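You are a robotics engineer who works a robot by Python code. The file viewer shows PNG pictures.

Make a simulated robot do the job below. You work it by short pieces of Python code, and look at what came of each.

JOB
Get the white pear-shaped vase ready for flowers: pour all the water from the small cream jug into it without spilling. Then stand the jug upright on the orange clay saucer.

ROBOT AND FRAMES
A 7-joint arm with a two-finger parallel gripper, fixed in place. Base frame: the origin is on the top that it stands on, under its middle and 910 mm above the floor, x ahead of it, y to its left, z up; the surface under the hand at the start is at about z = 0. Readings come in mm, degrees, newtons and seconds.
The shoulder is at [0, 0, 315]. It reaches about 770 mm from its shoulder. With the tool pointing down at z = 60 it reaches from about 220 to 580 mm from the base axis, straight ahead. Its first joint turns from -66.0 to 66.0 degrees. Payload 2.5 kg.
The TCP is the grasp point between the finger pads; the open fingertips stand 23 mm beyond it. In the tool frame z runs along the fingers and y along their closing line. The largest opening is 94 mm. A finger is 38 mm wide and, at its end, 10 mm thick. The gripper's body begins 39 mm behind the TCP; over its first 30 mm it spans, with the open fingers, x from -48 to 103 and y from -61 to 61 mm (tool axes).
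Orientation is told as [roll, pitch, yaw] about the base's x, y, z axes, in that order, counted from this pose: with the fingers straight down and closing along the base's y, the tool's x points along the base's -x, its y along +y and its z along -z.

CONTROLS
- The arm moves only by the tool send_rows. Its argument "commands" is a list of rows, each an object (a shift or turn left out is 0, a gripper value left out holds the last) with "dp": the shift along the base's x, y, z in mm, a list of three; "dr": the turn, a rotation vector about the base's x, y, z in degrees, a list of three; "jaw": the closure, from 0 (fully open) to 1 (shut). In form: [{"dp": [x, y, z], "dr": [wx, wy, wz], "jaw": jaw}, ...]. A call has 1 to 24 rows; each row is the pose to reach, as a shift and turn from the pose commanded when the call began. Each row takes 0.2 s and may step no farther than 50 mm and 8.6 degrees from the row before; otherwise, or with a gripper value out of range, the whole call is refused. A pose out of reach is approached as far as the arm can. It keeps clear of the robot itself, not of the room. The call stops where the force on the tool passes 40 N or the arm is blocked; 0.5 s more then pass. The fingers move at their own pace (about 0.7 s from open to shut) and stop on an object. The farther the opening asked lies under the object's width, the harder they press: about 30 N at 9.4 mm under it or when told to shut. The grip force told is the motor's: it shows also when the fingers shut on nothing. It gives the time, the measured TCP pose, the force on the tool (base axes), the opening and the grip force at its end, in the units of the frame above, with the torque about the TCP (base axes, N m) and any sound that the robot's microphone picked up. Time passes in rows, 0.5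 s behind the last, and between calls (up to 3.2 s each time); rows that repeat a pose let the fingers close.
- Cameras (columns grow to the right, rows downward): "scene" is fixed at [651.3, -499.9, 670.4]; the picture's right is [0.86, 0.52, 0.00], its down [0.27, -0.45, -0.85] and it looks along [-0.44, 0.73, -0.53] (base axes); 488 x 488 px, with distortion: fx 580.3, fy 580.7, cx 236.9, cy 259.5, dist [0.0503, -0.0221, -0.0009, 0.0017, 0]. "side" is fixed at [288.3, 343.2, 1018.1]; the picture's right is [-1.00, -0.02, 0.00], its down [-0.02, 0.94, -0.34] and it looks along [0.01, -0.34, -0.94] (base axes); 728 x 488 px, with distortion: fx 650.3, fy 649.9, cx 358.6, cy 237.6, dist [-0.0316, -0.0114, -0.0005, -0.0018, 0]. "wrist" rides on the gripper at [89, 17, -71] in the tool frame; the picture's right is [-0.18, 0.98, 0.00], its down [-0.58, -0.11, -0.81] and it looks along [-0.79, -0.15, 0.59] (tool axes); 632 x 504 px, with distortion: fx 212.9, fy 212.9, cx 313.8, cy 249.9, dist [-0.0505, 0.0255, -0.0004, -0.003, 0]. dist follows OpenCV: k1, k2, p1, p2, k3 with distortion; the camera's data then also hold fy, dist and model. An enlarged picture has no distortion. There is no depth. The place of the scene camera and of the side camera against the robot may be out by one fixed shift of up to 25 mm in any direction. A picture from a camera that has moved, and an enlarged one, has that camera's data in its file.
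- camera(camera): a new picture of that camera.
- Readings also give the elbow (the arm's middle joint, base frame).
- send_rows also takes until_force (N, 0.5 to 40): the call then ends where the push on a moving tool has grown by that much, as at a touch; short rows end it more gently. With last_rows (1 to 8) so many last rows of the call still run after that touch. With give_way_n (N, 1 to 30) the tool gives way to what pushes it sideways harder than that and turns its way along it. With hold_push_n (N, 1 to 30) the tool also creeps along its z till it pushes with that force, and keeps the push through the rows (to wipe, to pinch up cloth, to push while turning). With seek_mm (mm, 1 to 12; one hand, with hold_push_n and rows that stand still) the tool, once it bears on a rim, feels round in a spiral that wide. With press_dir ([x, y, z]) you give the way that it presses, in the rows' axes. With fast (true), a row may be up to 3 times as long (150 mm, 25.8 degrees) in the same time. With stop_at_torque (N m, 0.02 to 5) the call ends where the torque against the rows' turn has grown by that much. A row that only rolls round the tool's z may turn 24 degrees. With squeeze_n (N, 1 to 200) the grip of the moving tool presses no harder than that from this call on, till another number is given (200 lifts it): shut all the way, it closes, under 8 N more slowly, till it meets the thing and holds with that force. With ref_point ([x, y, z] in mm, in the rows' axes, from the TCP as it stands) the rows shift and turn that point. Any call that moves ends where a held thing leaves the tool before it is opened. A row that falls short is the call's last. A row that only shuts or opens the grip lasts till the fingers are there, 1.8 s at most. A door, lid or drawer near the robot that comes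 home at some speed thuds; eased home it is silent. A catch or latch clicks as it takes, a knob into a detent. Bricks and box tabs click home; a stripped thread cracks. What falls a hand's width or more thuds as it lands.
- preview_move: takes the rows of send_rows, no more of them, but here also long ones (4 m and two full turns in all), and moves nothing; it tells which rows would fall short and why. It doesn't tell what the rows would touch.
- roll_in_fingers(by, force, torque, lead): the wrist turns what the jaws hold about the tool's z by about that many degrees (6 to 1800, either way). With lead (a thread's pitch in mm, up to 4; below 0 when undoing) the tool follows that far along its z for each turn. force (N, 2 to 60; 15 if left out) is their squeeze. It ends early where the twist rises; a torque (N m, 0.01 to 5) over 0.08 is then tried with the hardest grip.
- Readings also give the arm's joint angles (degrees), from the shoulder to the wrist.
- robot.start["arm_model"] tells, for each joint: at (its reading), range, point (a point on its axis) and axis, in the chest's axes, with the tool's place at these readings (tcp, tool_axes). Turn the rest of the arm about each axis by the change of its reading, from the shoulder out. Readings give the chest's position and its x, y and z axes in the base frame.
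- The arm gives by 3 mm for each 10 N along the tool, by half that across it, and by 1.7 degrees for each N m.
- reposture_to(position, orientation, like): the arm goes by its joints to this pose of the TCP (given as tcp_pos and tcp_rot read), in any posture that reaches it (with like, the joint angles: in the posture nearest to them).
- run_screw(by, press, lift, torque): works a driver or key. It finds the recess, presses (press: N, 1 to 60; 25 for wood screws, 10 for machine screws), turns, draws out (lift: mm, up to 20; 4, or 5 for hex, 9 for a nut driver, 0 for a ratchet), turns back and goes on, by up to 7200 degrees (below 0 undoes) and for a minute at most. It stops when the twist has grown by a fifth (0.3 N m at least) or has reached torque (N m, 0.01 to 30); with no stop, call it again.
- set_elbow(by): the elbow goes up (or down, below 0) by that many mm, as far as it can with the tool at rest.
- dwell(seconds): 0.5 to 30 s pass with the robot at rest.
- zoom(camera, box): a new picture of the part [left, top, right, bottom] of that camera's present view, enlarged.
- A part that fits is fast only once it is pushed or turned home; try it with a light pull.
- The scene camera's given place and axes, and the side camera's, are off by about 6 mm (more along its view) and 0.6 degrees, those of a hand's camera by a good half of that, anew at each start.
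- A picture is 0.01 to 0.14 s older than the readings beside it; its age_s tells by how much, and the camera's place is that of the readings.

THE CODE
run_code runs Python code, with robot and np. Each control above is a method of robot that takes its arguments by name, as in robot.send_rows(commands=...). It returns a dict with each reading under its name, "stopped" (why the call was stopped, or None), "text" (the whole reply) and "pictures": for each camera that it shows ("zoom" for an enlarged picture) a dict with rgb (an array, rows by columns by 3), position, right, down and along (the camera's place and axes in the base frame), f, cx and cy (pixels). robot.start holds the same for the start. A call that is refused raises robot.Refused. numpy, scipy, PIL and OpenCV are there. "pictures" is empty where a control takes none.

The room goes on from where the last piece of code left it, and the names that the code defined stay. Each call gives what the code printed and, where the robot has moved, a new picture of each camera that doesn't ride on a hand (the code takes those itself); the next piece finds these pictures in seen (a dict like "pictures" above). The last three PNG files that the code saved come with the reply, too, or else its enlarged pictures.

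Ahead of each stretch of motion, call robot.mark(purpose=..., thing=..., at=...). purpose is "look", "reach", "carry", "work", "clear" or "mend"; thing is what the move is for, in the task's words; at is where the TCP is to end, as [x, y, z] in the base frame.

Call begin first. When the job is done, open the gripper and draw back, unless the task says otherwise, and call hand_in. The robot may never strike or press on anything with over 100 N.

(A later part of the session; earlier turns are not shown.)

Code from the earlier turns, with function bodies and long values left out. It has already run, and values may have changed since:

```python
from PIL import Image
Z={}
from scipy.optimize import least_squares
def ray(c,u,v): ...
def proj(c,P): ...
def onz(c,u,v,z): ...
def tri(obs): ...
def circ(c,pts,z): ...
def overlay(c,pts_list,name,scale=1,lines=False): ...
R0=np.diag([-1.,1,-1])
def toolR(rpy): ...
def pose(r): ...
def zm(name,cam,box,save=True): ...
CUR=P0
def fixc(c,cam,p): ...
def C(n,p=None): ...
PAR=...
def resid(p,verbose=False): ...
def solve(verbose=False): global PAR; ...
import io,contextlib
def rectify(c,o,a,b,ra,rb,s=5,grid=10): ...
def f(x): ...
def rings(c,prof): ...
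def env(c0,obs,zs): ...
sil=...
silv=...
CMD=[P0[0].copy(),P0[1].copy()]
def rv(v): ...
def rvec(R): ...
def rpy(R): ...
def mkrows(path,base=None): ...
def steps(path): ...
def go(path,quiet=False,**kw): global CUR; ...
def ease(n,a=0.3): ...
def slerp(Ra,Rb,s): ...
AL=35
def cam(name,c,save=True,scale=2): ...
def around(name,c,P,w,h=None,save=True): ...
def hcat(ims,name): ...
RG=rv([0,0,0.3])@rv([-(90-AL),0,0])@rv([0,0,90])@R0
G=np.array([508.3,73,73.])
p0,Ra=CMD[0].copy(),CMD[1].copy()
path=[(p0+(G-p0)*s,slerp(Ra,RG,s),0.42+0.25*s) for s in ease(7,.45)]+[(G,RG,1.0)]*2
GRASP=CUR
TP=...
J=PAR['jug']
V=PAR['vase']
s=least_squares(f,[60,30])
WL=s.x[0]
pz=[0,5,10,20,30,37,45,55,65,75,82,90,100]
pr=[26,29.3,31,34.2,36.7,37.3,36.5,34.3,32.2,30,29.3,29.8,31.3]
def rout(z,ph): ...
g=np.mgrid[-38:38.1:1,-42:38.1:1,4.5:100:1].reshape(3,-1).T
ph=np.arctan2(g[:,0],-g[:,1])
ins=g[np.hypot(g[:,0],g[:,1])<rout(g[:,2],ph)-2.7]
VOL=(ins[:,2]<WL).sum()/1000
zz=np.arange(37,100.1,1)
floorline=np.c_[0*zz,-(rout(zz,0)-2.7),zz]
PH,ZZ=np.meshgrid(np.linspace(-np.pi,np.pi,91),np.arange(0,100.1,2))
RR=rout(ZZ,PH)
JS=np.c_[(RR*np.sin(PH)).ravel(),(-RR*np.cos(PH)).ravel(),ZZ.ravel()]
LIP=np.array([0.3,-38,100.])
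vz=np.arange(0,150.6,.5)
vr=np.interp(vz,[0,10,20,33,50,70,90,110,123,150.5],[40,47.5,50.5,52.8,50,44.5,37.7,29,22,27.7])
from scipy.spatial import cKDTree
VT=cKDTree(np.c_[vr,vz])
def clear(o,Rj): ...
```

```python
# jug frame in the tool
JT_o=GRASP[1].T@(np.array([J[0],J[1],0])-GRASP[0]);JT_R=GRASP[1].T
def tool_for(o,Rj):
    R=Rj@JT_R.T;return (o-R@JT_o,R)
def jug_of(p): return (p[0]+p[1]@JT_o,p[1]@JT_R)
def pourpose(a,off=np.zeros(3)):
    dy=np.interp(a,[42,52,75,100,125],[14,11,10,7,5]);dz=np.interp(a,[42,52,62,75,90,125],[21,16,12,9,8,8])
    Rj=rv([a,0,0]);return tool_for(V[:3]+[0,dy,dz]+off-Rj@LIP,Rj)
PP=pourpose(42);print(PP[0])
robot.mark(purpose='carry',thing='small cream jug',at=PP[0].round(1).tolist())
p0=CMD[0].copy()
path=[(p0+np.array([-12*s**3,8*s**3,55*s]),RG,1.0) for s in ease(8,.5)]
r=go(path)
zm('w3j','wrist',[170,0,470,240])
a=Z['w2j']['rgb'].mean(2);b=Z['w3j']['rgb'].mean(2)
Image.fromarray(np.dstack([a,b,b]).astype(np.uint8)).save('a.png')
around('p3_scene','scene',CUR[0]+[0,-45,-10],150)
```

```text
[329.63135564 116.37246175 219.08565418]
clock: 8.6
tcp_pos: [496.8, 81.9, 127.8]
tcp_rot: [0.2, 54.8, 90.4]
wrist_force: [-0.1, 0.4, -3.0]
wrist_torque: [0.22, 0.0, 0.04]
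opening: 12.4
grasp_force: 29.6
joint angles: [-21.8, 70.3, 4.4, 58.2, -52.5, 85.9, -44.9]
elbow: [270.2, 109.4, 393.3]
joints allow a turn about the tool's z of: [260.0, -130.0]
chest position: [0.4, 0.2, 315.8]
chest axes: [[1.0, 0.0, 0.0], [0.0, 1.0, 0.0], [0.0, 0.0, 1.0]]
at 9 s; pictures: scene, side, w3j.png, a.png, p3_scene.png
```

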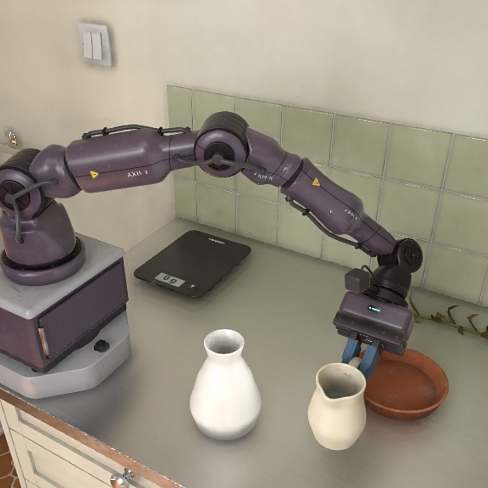

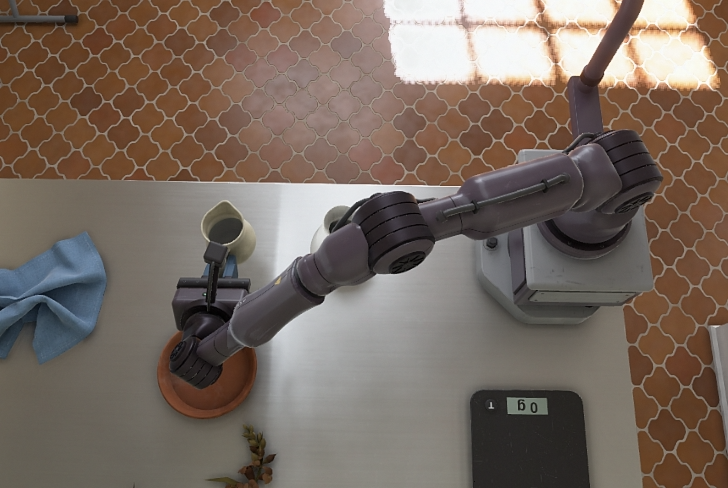

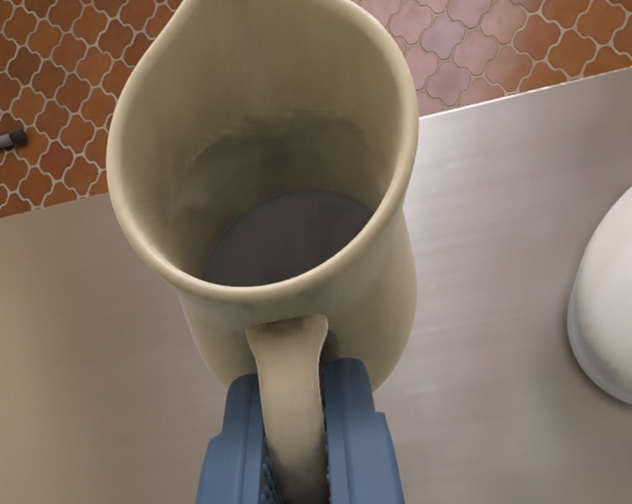

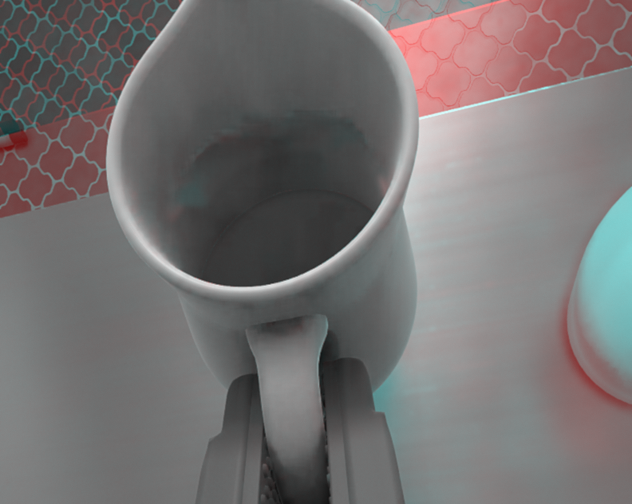

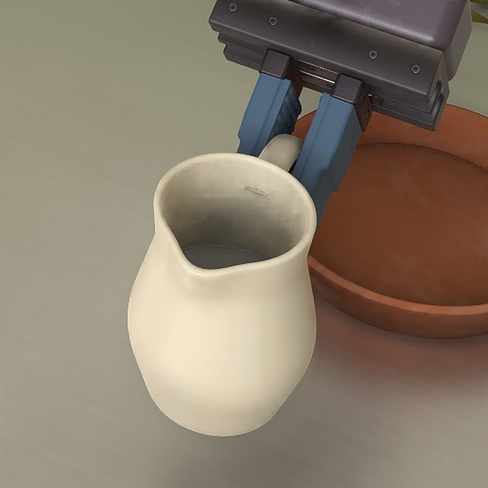

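```python
p0,Ra=CMD[0].copy(),CMD[1].copy()
def bez(P,s):
    P=[np.array(p,float) for p in P]
    while len(P)>1:P=[a+(b-a)*s for a,b in zip(P,P[1:])]
    return P[0]
path=[(bez([p0,[420,125,210],PP[0]],s),slerp(Ra,PP[1],s**1.5),1.0) for s in ease(20,.45)]
cl=[round(float(clear(*jug_of(q))),1) for q in path];print(cl,steps(path).max(0))
pv=robot.preview_move(commands=mkrows(path))['text'];print(pv)
assert min(cl)>9 and 'every row' in pv
r=go(path)
print(CMD[0],rpy(CMD[1]))
def lipnow():
    o,Rj=jug_of(CUR);return o+Rj@LIP,np.degrees(np.arccos(Rj[2,2]))
print('lip-vase',(lipnow()[0]-V[:3]).round(1),lipnow()[1])
def rimpts():
    o,Rj=jug_of(CUR);p=np.linspace(-np.pi,np.pi,91);rr=rout(100+0*p,p)
    return np.c_[rr*np.sin(p),-rr*np.cos(p),99.1+0*p]@Rj.T+o
def look(tag,ov=True):
    for c,w in(('scene',110),('side',150)):
        around(tag+c,c,V[:3]+[0,10,25],w,save=not ov)
        l=lipnow()[0]
        if ov: overlay(C(tag+c),[rimpts(),rings(V,[(V[2],V[3])])[0],[l,[l[0],l[1],V[2]]]],tag+c+'.png',1.5,True)
    zm(tag+'w','wrist',[170,0,470,240])
look('p4')
```

```text
[86.4, 85.7, 84.1, 81.0, 76.3, 70.3, 63.2, 55.2, 47.0, 36.1, 26.8, 19.6, 14.8, 12.2, 11.2, 11.1, 11.3, 11.5, 11.6, 11.7] [18.28536278  4.51139862]
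every row is in reach
clock: 12.7
tcp_pos: [331.3, 116.4, 218.5]
tcp_rot: [0.0, 13.3, 90.3]
wrist_force: [-0.2, 0.4, -3.2]
wrist_torque: [0.11, 0.01, -0.01]
opening: 12.4
grasp_force: 29.8
joint angles: [-4.4, 23.9, 24.6, 114.2, -27.1, 53.5, -44.6]
elbow: [144.8, 21.8, 578.4]
joints allow a turn about the tool's z of: [250.0, -160.0]
chest position: [0.4, 0.2, 315.8]
chest axes: [[1.0, 0.0, 0.0], [0.0, 1.0, 0.0], [0.0, 0.0, 1.0]]
[329.63135564 116.37246175 219.08565418] [-0.13745784 13.20013692 90.11724024]
lip-vase [ 1.8 13.9 20.6] 41.900000000000006
at 13 s; pictures: scene, side, p4scene.png, p4side.png, p4w.png
```

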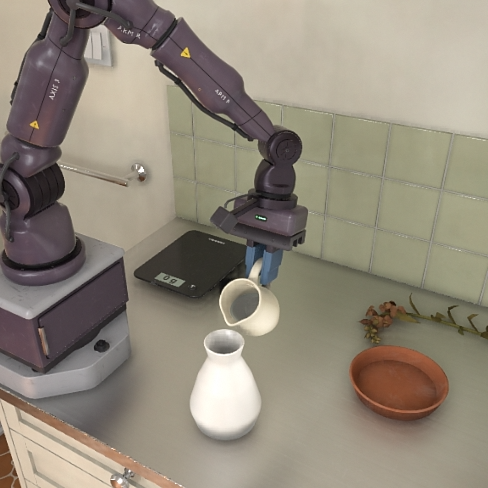

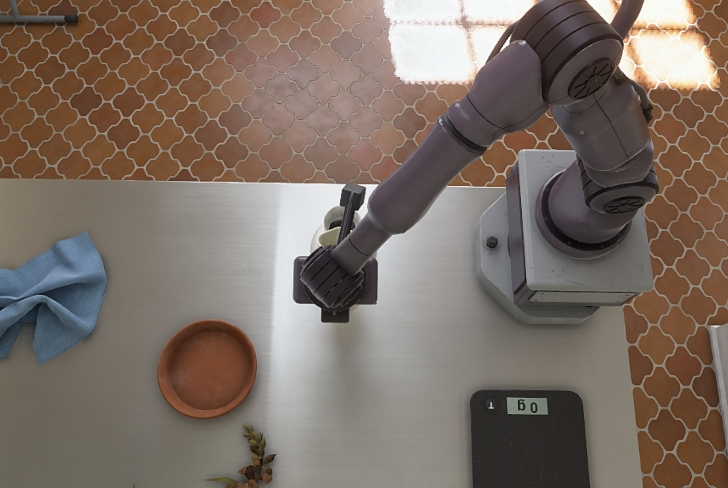

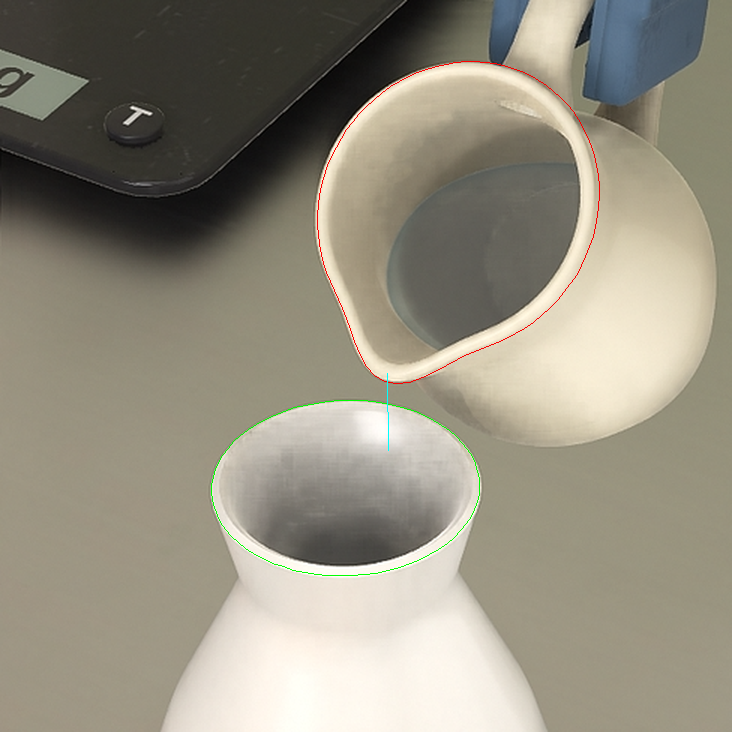

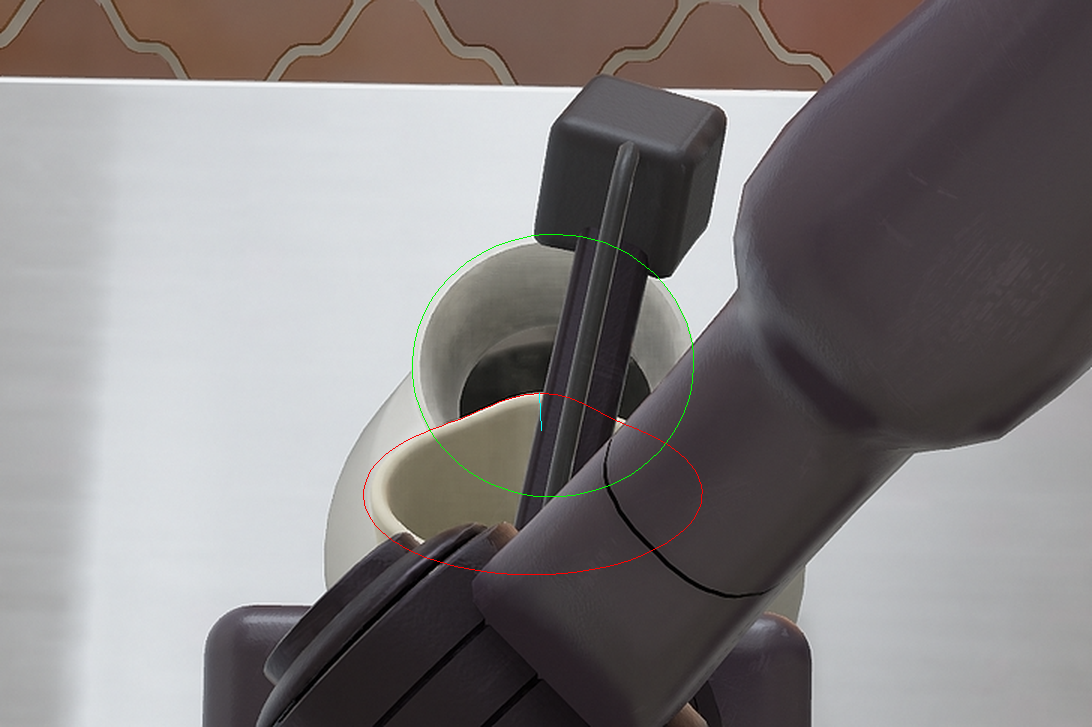

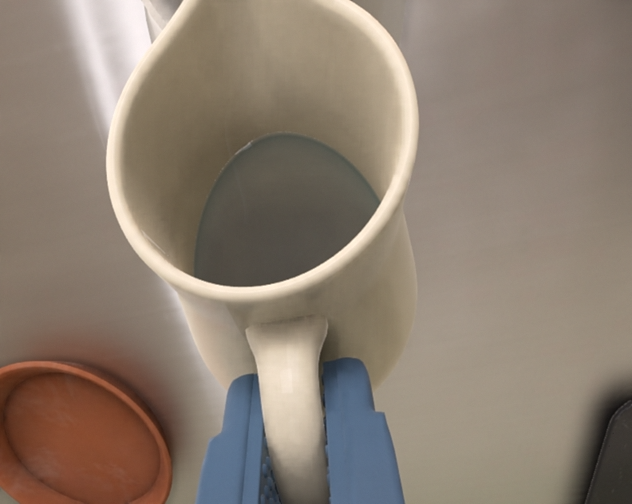

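```python
OFF=np.array([-1.4,0,0.3])
rate=np.r_[[1,2.2,3,2.8,2,1.1],[0.62]*18,np.linspace(.64,.85,24),np.linspace(.9,2.2,20),[2.1,1.8,1.2,.5]]
ang=42+np.cumsum(rate);print(ang[[23,47,71]])
full=[pourpose(a,OFF)+(1.0,) for a in ang]
print('clear',min(clear(*jug_of(q)) for q in full))
pv=robot.preview_move(commands=mkrows(full[2::3]))['text'];print(pv);assert 'every row' in pv
robot.mark(purpose='work',thing='pour the water from the small cream jug into the white pear-shaped vase',at=full[-1][0].round(1).tolist())
for i in range(3):
    r=go(full[24*i:24*i+24],quiet=True)
    zm('pour%d'%i,'scene',[175,268,285,378],save=False)
    l,a=lipnow();print(r['clock'],r['stopped'],(l-V[:3]).round(1),round(a,1),r['wrist_force'],r['joint angles'])
    if r['stopped'] or np.linalg.norm(CUR[0]-CMD[0])>6: break
for k in range(i+1): Image.fromarray(Z['pour%d'%k]['rgb']).save('pour%d.png'%k)
```

```text
[ 65.26  83.14 119.74]
clear 10.797337582638916
every row is in reach
17.8 None [-1.2 11.9 11.4] 65.1 [-0.6, 0.3, -3.1] [19.6, 16.3, 33.3, 120.0, 1.1, 44.1, -78.6]
23.2 None [-0.4  9.   9.2] 82.9 [-0.5, 0.2, -2.6] [38.4, 16.8, 38.7, 121.2, 23.4, 48.4, -107.3]
28.6 None [-0.3  4.8  6. ] 119.7 [-0.3, -0.8, -2.2] [52.0, 33.2, 30.0, 114.8, 43.7, 73.4, -139.9]
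at 29 s; pictures: scene, side, pour0.png, pour1.png, pour2.png
```

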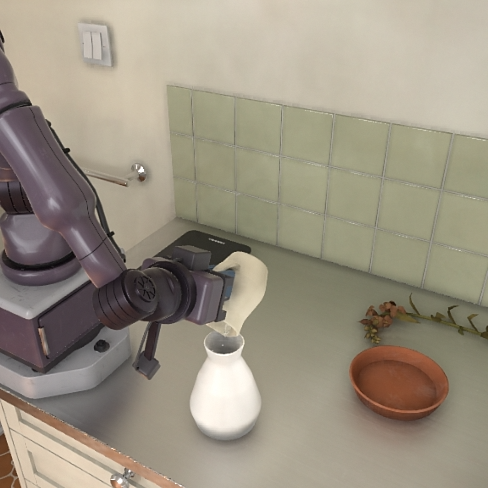

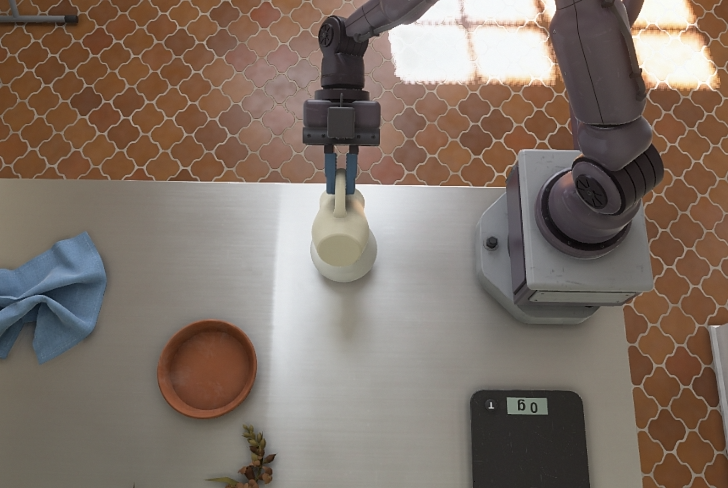

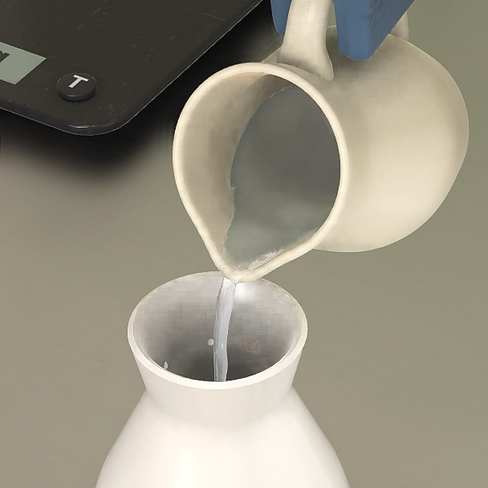

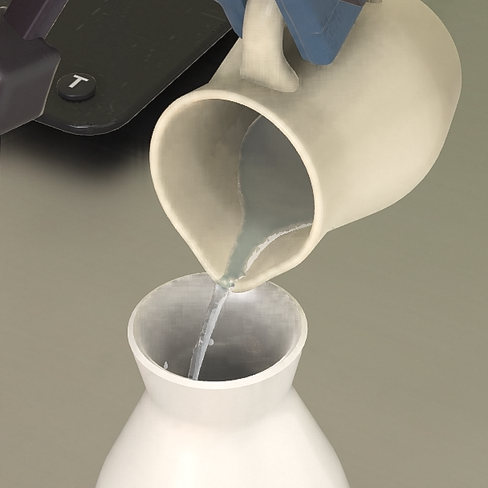

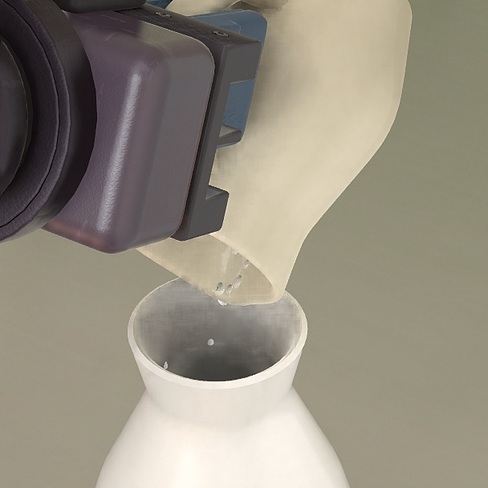

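```python
zm('e_w','wrist',[170,0,470,240]);zm('e_s','scene',[175,268,285,378]);zm('e_s2','scene',[150,330,308,488])
print({k:v for k,v in r.items() if k not in('pictures','text')})
```

```text
{'stopped': None, 'clock': 28.6, 'tcp_pos': [329.2, -14.0, 259.3], 'tcp_rot': [-0.6, -64.5, 90.5], 'wrist_force': [-0.3, -0.8, -2.2], 'wrist_torque': [-0.12, 0.02, -0.02], 'opening': 12.4, 'grasp_force': 29.6, 'joint angles': [52.0, 33.2, 30.0, 114.8, 43.7, 73.4, -139.9], 'elbow': [124.6, -140.5, 555.0], "joints allow a turn about the tool's z of": [320.0, -40.0], 'chest position': [0.4, 0.2, 315.8], 'chest axes': [[1.0, 0.0, 0.0], [0.0, 1.0, 0.0], [0.0, 0.0, 1.0]]}
at 29 s; pictures: e_w.png, e_s.png, e_s2.png
```

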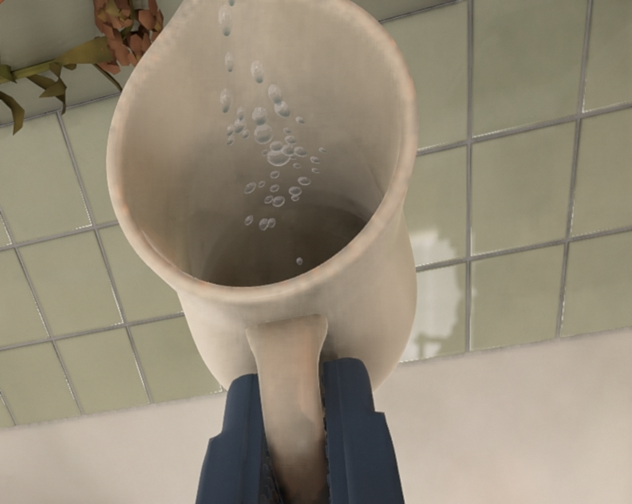

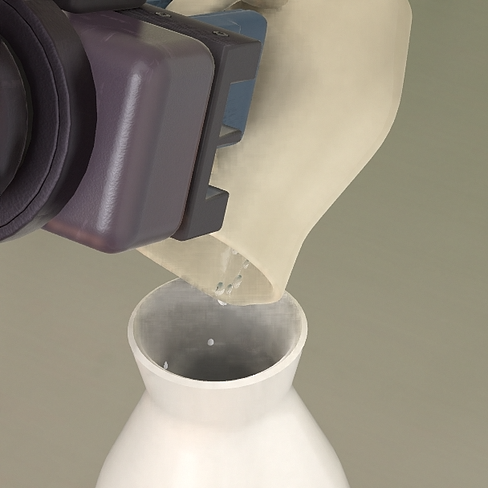

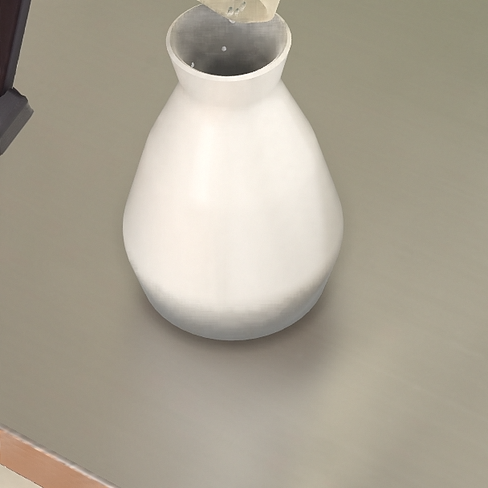

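```python
r=robot.dwell(seconds=1.5);print(r['text']);CUR=pose(r)
zm('e_w2','wrist',[170,0,470,240]);zm('e_s3','scene',[175,268,285,378])
```

```text
clock: 30.1
tcp_pos: [329.1, -13.9, 259.3]
tcp_rot: [-0.6, -64.5, 90.6]
wrist_force: [-0.5, -0.8, -2.6]
mean force: [0.13, 0.14, -2.17]
wrist_torque: [-0.09, 0.03, -0.01]
opening: 12.4
grasp_force: 30.3
joint angles: [52.0, 33.2, 30.0, 114.8, 43.6, 73.4, -139.9]
elbow: [124.6, -140.5, 555.0]
chest position: [0.4, 0.2, 315.8]
chest axes: [[1.0, 0.0, 0.0], [0.0, 1.0, 0.0], [0.0, 0.0, 1.0]]
at 30 s; pictures: scene, side, e_w2.png, e_s3.png
```

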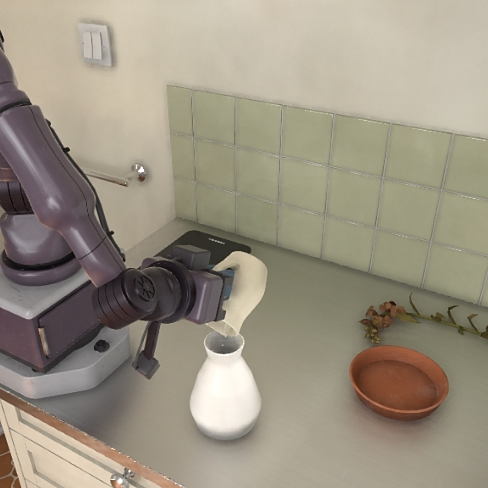

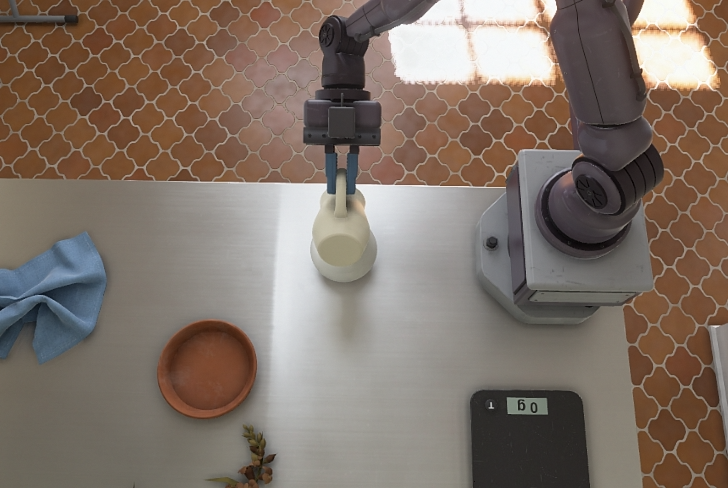

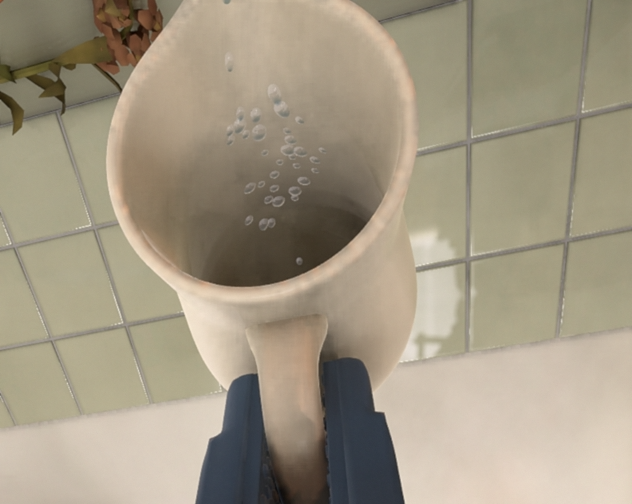

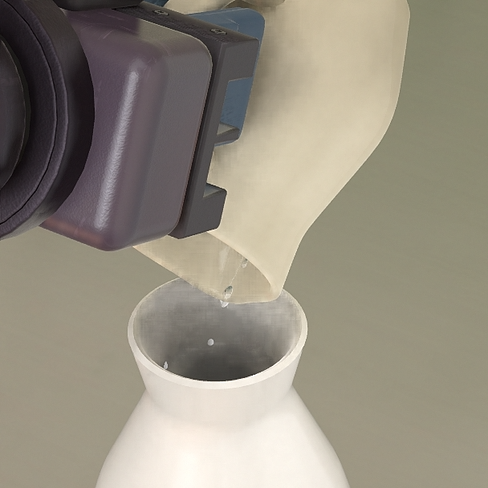

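```python
S=np.array([529.7,198,7.5]);YAW=55
def E(x,a=.35):
    e=np.r_[0,ease(400,a)];return float(np.interp(np.clip(x,0,1),np.linspace(0,1,401),e))
RjS=rv([0,0,YAW]);PL=tool_for(S,RjS)
o,Rj=jug_of(CMD);l0=o+Rj@LIP;l1=S+[0,0,9]+RjS@LIP
path=[]
for t in np.arange(1,25)/24:
    a=ang[-1]*(1-E(t/.9,.25));e=E((t-.3)/.63,.45)
    Rj=rv([0,0,YAW*E((t-.33)/.65)])@rv([a,0,0])
    l=l0+(l1-l0)*e;l[2]=l0[2]+22*E(t/.42)+(l1[2]-l0[2]-22)*E((t-.58)/.42,.45)
    path.append(tool_for(l-Rj@LIP,Rj)+(1.0,))
def clear_s(o,Rj):
    Q=JS@Rj.T+o;rr=np.linalg.norm(Q[:,:2]-S[:2],axis=1)
    return (Q[:,2]-np.interp(rr,[0,58,68,80,82],[7.5,7.5,28,28,0])).min()
cl=[round(float(clear(*jug_of(q)))) for q in path];cs=[round(float(clear_s(*jug_of(q)))) for q in path]
print(cl,cs,steps(path).max(0),sep='\n')
pv=robot.preview_move(commands=mkrows(path))['text'];print(pv)
assert min(cl)>15 and min(cs)>=8 and 'every row' in pv and steps(path).max(0)[1]<8.6
robot.mark(purpose='carry',thing='small cream jug, onto the orange clay saucer',at=PL[0].round(1).tolist())
r=go(path)
o,Rj=jug_of(CUR);print(o.round(1),Rj[:,2].round(4))
around('p5_scene','scene',S+[0,0,45],150);around('p5_side','side',S+[0,0,30],200)
zm('w5j','wrist',[170,0,470,240],save=False)
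a=Z['w2j']['rgb'].mean(2);b=Z['w5j']['rgb'].mean(2)
hcat([Image.fromarray(Z['w5j']['rgb']),Image.fromarray(np.dstack([a,b,b]).astype(np.uint8))],'a.png')
```

```text
[20, 21, 22, 25, 27, 29, 32, 32, 29, 29, 29, 38, 60, 85, 113, 132, 151, 167, 179, 186, 188, 188, 187, 187]
[158, 159, 162, 165, 168, 171, 175, 169, 161, 150, 138, 127, 117, 107, 94, 60, 49, 53, 42, 29, 19, 12, 9, 9]
[30.86563194  9.16579596]
every row is in reach
Traceback (most recent call last):
  File "code24", line 19, in <module>
    assert min(cl)>15 and min(cs)>=8 and 'every row' in pv and steps(path).max(0)[1]<8.6
           ^^^^^^^^^^^^^^^^^^^^^^^^^^^^^^^^^^^^^^^^^^^^^^^^^^^^^^^^^^^^^^^^^^^^^^^^^^^^^
AssertionError
at 30 s; pictures: scene, side
```

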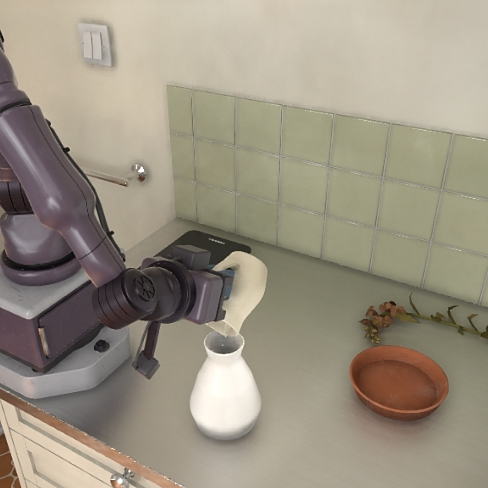

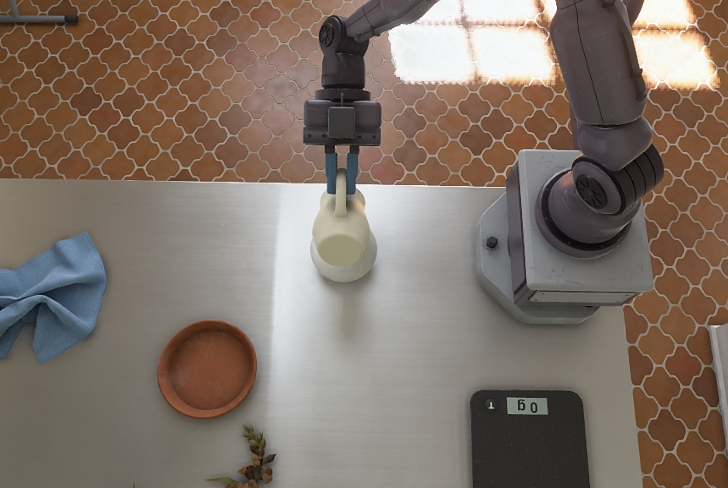

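```python
YAW=50;RjS=rv([0,0,YAW]);PL=tool_for(S,RjS);l1=S+[0,0,9]+RjS@LIP
path=[]
for t in np.arange(1,25)/24:
    a=ang[-1]*(1-E(t/.95,.22));e=E((t-.3)/.65,.45)
    Rj=rv([0,0,YAW*E((t-.3)/.7,.28)])@rv([a,0,0])
    l=l0+(l1-l0)*e;l[2]=l0[2]+22*E(t/.42)+(l1[2]-l0[2]-22)*E((t-.58)/.42,.45)
    path.append(tool_for(l-Rj@LIP,Rj)+(1.0,))
cl=[round(float(clear(*jug_of(q)))) for q in path];cs=[round(float(clear_s(*jug_of(q)))) for q in path]
print(cl,cs,steps(path).max(0),sep='\n')
pv=robot.preview_move(commands=mkrows(path))['text'];print(pv)
assert min(cl)>15 and min(cs)>=8 and 'every row' in pv and steps(path).max(0)[1]<8.6
robot.mark(purpose='carry',thing='small cream jug, onto the orange clay saucer',at=PL[0].round(1).tolist())
r=go(path)
o,Rj=jug_of(CUR);print(o.round(1),Rj[:,2].round(4))
around('p5_scene','scene',S+[0,0,45],150);around('p5_side','side',S+[0,0,30],200)
zm('w5j','wrist',[170,0,470,240],save=False)
a=Z['w2j']['rgb'].mean(2);b=Z['w5j']['rgb'].mean(2)
hcat([Image.fromarray(Z['w5j']['rgb']),Image.fromarray(np.dstack([a,b,b]).astype(np.uint8))],'a.png')
```

```text
[20, 21, 22, 25, 27, 29, 32, 33, 31, 30, 29, 35, 54, 78, 105, 129, 148, 164, 176, 184, 188, 188, 188, 187]
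[158, 159, 162, 165, 168, 171, 175, 172, 165, 155, 145, 135, 124, 115, 106, 69, 54, 45, 44, 30, 19, 12, 9, 9]
[31.39850375  7.89939869]
every row is in reach
clock: 35.0
tcp_pos: [482.5, 240.2, 86.6]
tcp_rot: [0.3, 55.0, 140.5]
wrist_force: [0.0, -0.3, -2.8]
wrist_torque: [0.08, 0.11, 0.02]
opening: 12.4
grasp_force: 30.2
joint angles: [-40.7, 68.2, 1.1, 72.7, -72.9, 59.1, -46.9]
elbow: [219.6, 191.5, 400.7]
joints allow a turn about the tool's z of: [230.0, -120.0]
chest position: [0.4, 0.2, 315.8]
chest axes: [[1.0, 0.0, 0.0], [0.0, 1.0, 0.0], [0.0, 0.0, 1.0]]
[531.1 198.5  14.5] [4.6e-03 1.0e-04 1.0e+00]
at 35 s; pictures: scene, side, p5_scene.png, p5_side.png, a.png
```

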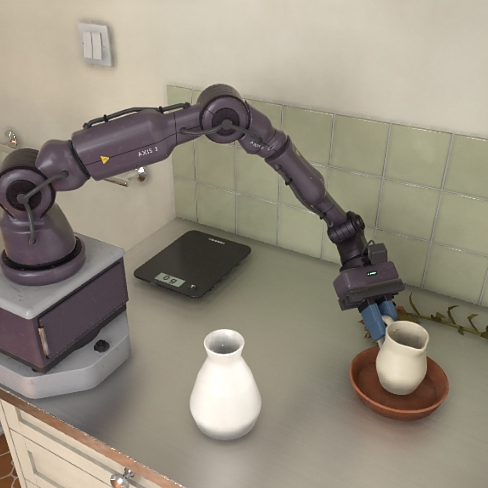

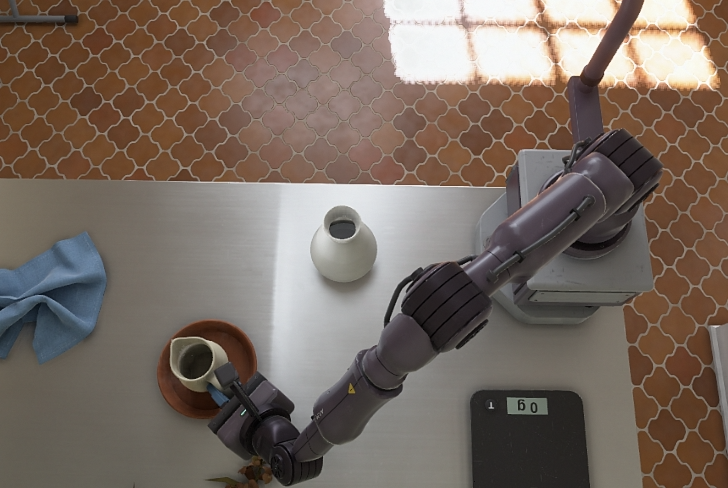

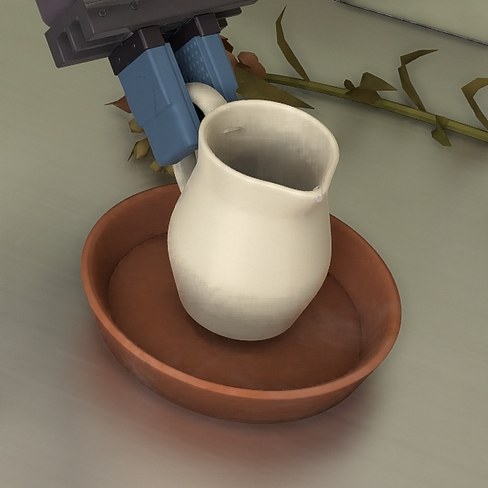

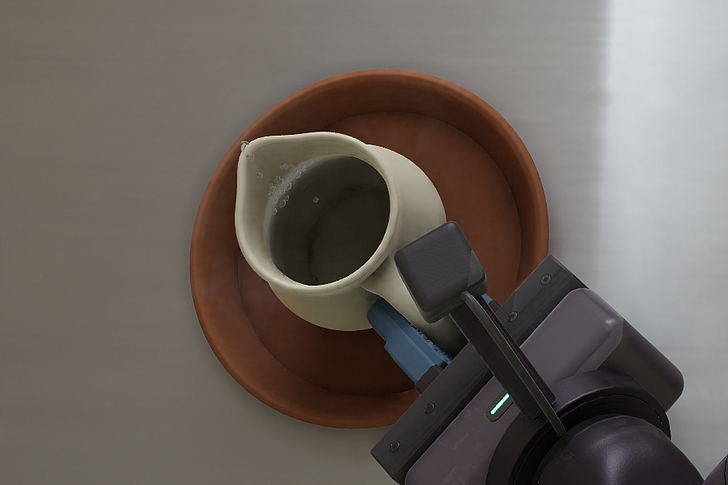

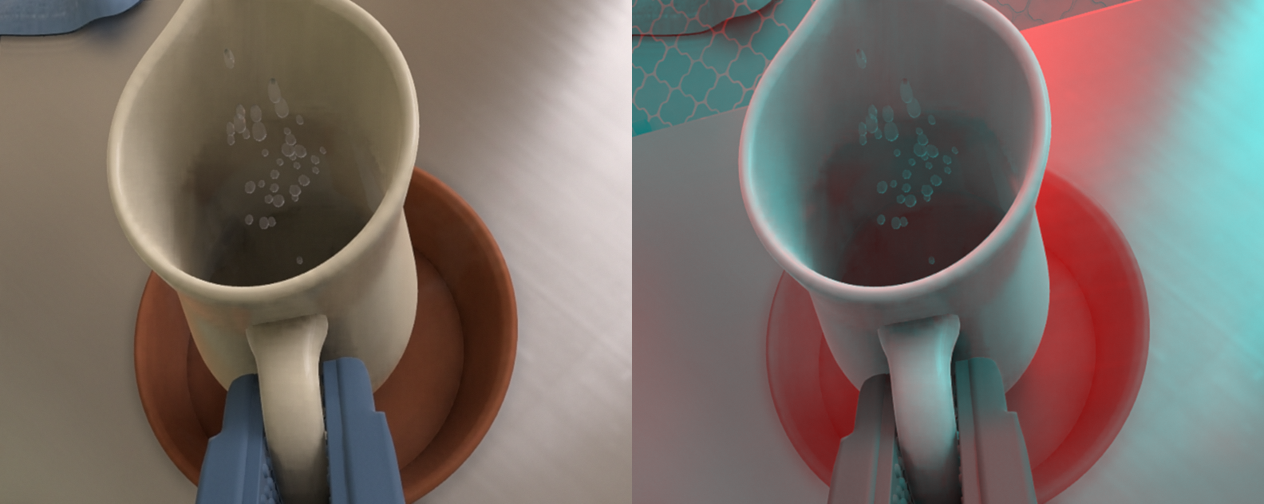

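```python
p0,Ra=CMD[0].copy(),CMD[1].copy()
dz=np.cumsum([1.5,1.5,1.2,1,.8,.8,.8,.8,.8,.8,.8,.8])
r=go([(p0-[0,0,d],Ra,1.0) for d in dz],until_force=2.0)
o,Rj=jug_of(CUR);print(o.round(1),Rj[:,2].round(4))
around('p6_scene','scene',S+[0,0,45],150)
```

```text
clock: 37.3
tcp_pos: [481.2, 241.3, 81.0]
tcp_rot: [0.3, 55.0, 140.4]
wrist_force: [0.8, 0.7, -2.3]
wrist_torque: [0.09, 0.1, 0.01]
opening: 12.4
grasp_force: 30.1
joint angles: [-40.8, 69.1, 1.0, 72.3, -73.0, 58.9, -46.4]
elbow: [216.6, 190.4, 394.8]
joints allow a turn about the tool's z of: [230.0, -120.0]
chest position: [0.4, 0.2, 315.8]
chest axes: [[1.0, 0.0, 0.0], [0.0, 1.0, 0.0], [0.0, 0.0, 1.0]]
stopped in row 9: the force on the tool changed by as much as was asked; the commanded pose now lies on the row's line, as far along as the tool got
[529.8 199.5   8.9] [4.6e-03 1.0e-04 1.0e+00]
at 37 s; pictures: scene, side, p6_scene.png
```

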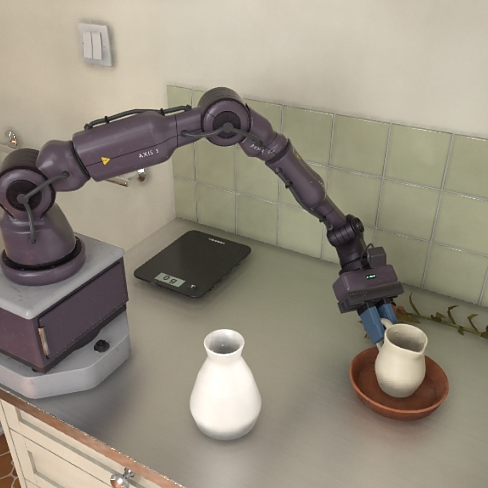

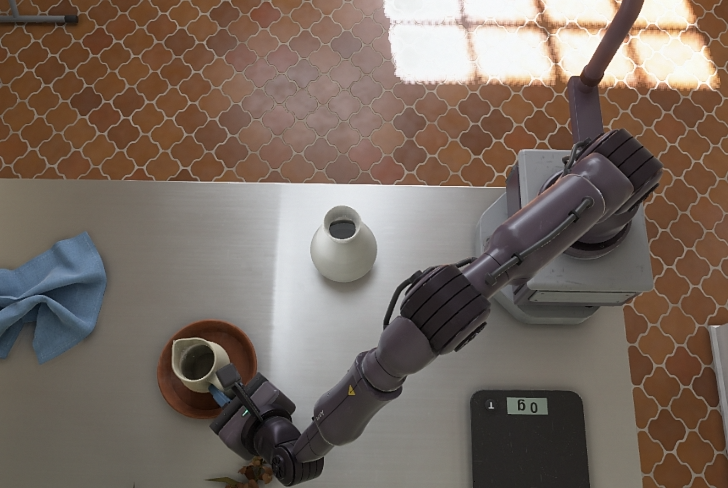

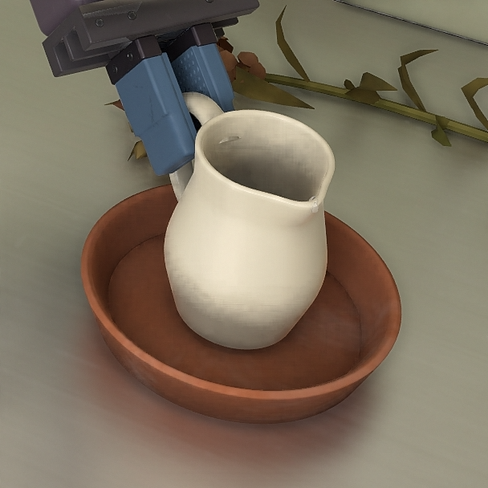

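```python
p0,Ra=CMD[0].copy(),CMD[1].copy()
r=go([(p0-[0,0,d],Ra,1.0) for d in (.6,1.1,1.5)])
o,Rj=jug_of(CUR);print(o.round(1))
```

```text
clock: 38.0
tcp_pos: [481.7, 240.8, 80.7]
tcp_rot: [0.1, 55.3, 140.2]
wrist_force: [-0.5, 0.3, 1.7]
wrist_torque: [-0.01, -0.08, -0.02]
opening: 12.4
grasp_force: 30.1
joint angles: [-40.9, 69.3, 0.9, 72.2, -73.2, 58.9, -46.2]
elbow: [216.6, 190.4, 394.8]
joints allow a turn about the tool's z of: [230.0, -120.0]
chest position: [0.4, 0.2, 315.8]
chest axes: [[1.0, 0.0, 0.0], [0.0, 1.0, 0.0], [0.0, 0.0, 1.0]]
[530.6 198.8   8.9]
at 38 s; pictures: scene, side
```

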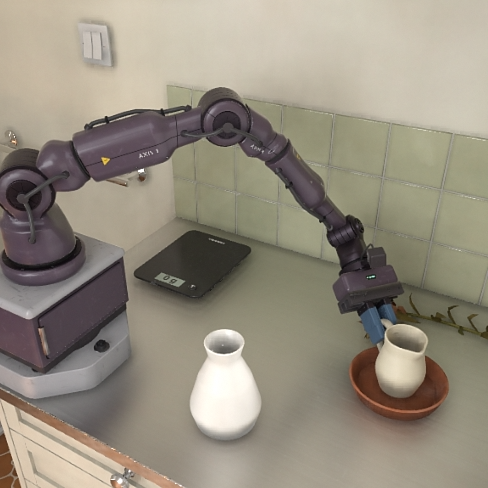

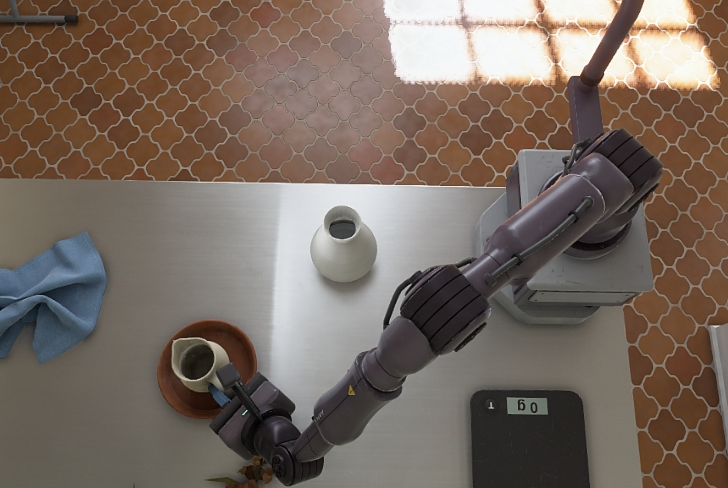

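```python
print('wall',onz(C('_scene'),320,258,0).round())
p0,Ra=CMD[0].copy(),CMD[1].copy()
back=RjS@[0,1,0];end=p0+50*back+[0,0,125]
path=[(p0,Ra,0.55)]+[(bez([p0,p0+38*back+[0,0,40],end],s),Ra,0.55*(1-s)) for s in ease(10,.45)]
pv=robot.preview_move(commands=mkrows(path))['text'];print(pv);assert 'every row' in pv
robot.mark(purpose='clear',thing='small cream jug',at=end.round(1).tolist())
r=go(path)
around('p7_scene','scene',S+[0,0,45],150);around('p7_side','side',S+[0,0,30],200)
zm('p7_vase','side',[244,168,444,302])
```

```text
wall [265. 498.   0.]
every row is in reach
clock: 40.9
tcp_pos: [444.3, 273.1, 205.4]
tcp_rot: [-0.2, 55.2, 140.3]
wrist_force: [-0.3, 0.1, 0.5]
wrist_torque: [0.0, -0.01, 0.03]
opening: 91.6
grasp_force: 0.0
joint angles: [-44.6, 51.2, 4.1, 80.6, -67.2, 67.4, -53.8]
elbow: [175.4, 178.4, 483.5]
joints allow a turn about the tool's z of: [230.0, -120.0]
chest position: [0.4, 0.2, 315.8]
chest axes: [[1.0, 0.0, 0.0], [0.0, 1.0, 0.0], [0.0, 0.0, 1.0]]
at 41 s; pictures: scene, side, p7_scene.png, p7_side.png, p7_vase.png
```

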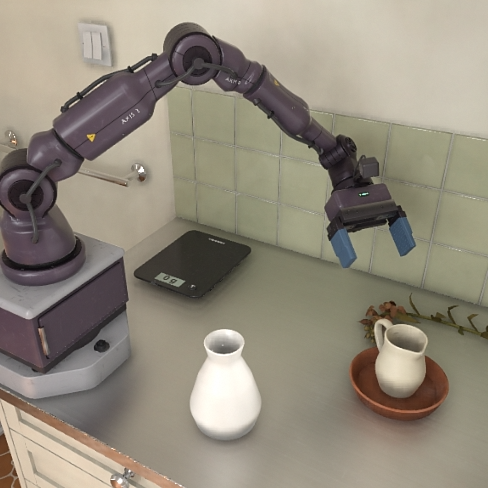

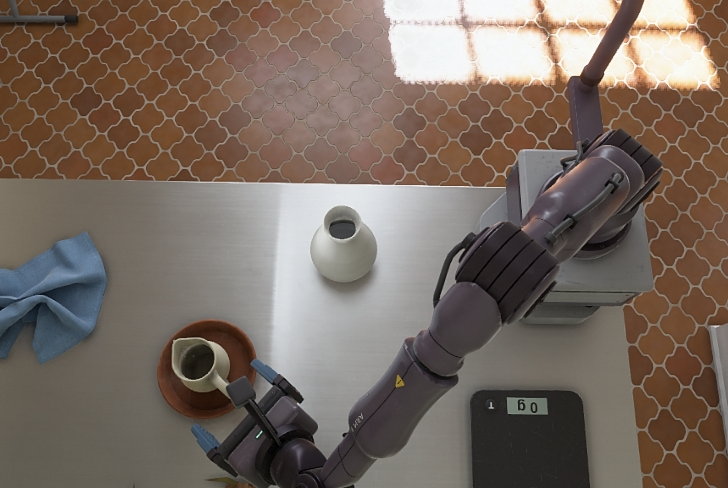

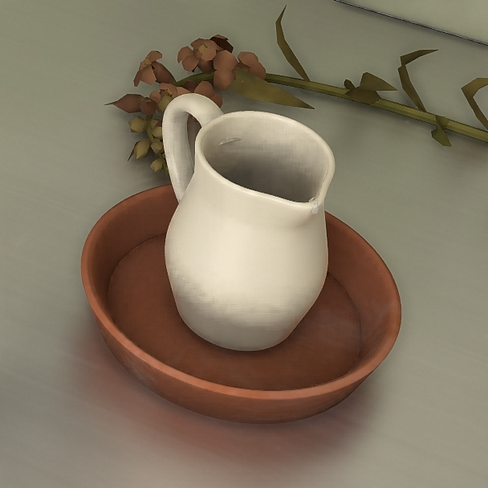

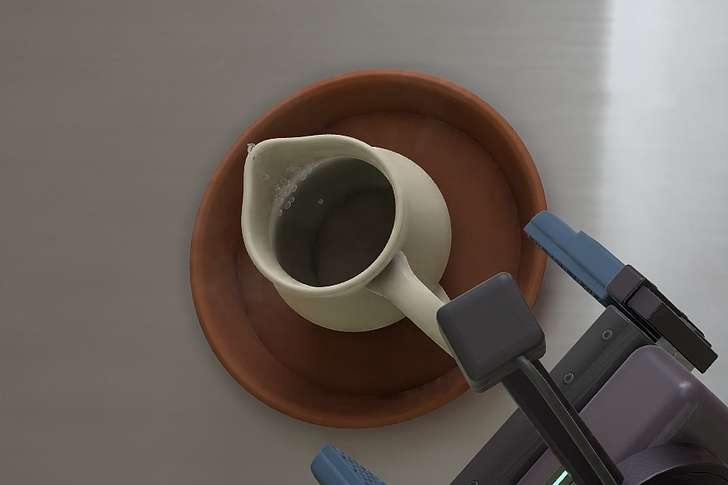

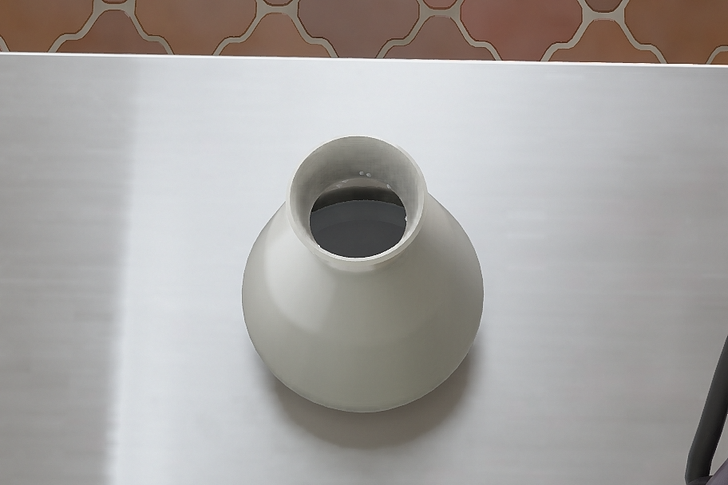

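Request:
hand_in()

```text
Handed in.
```

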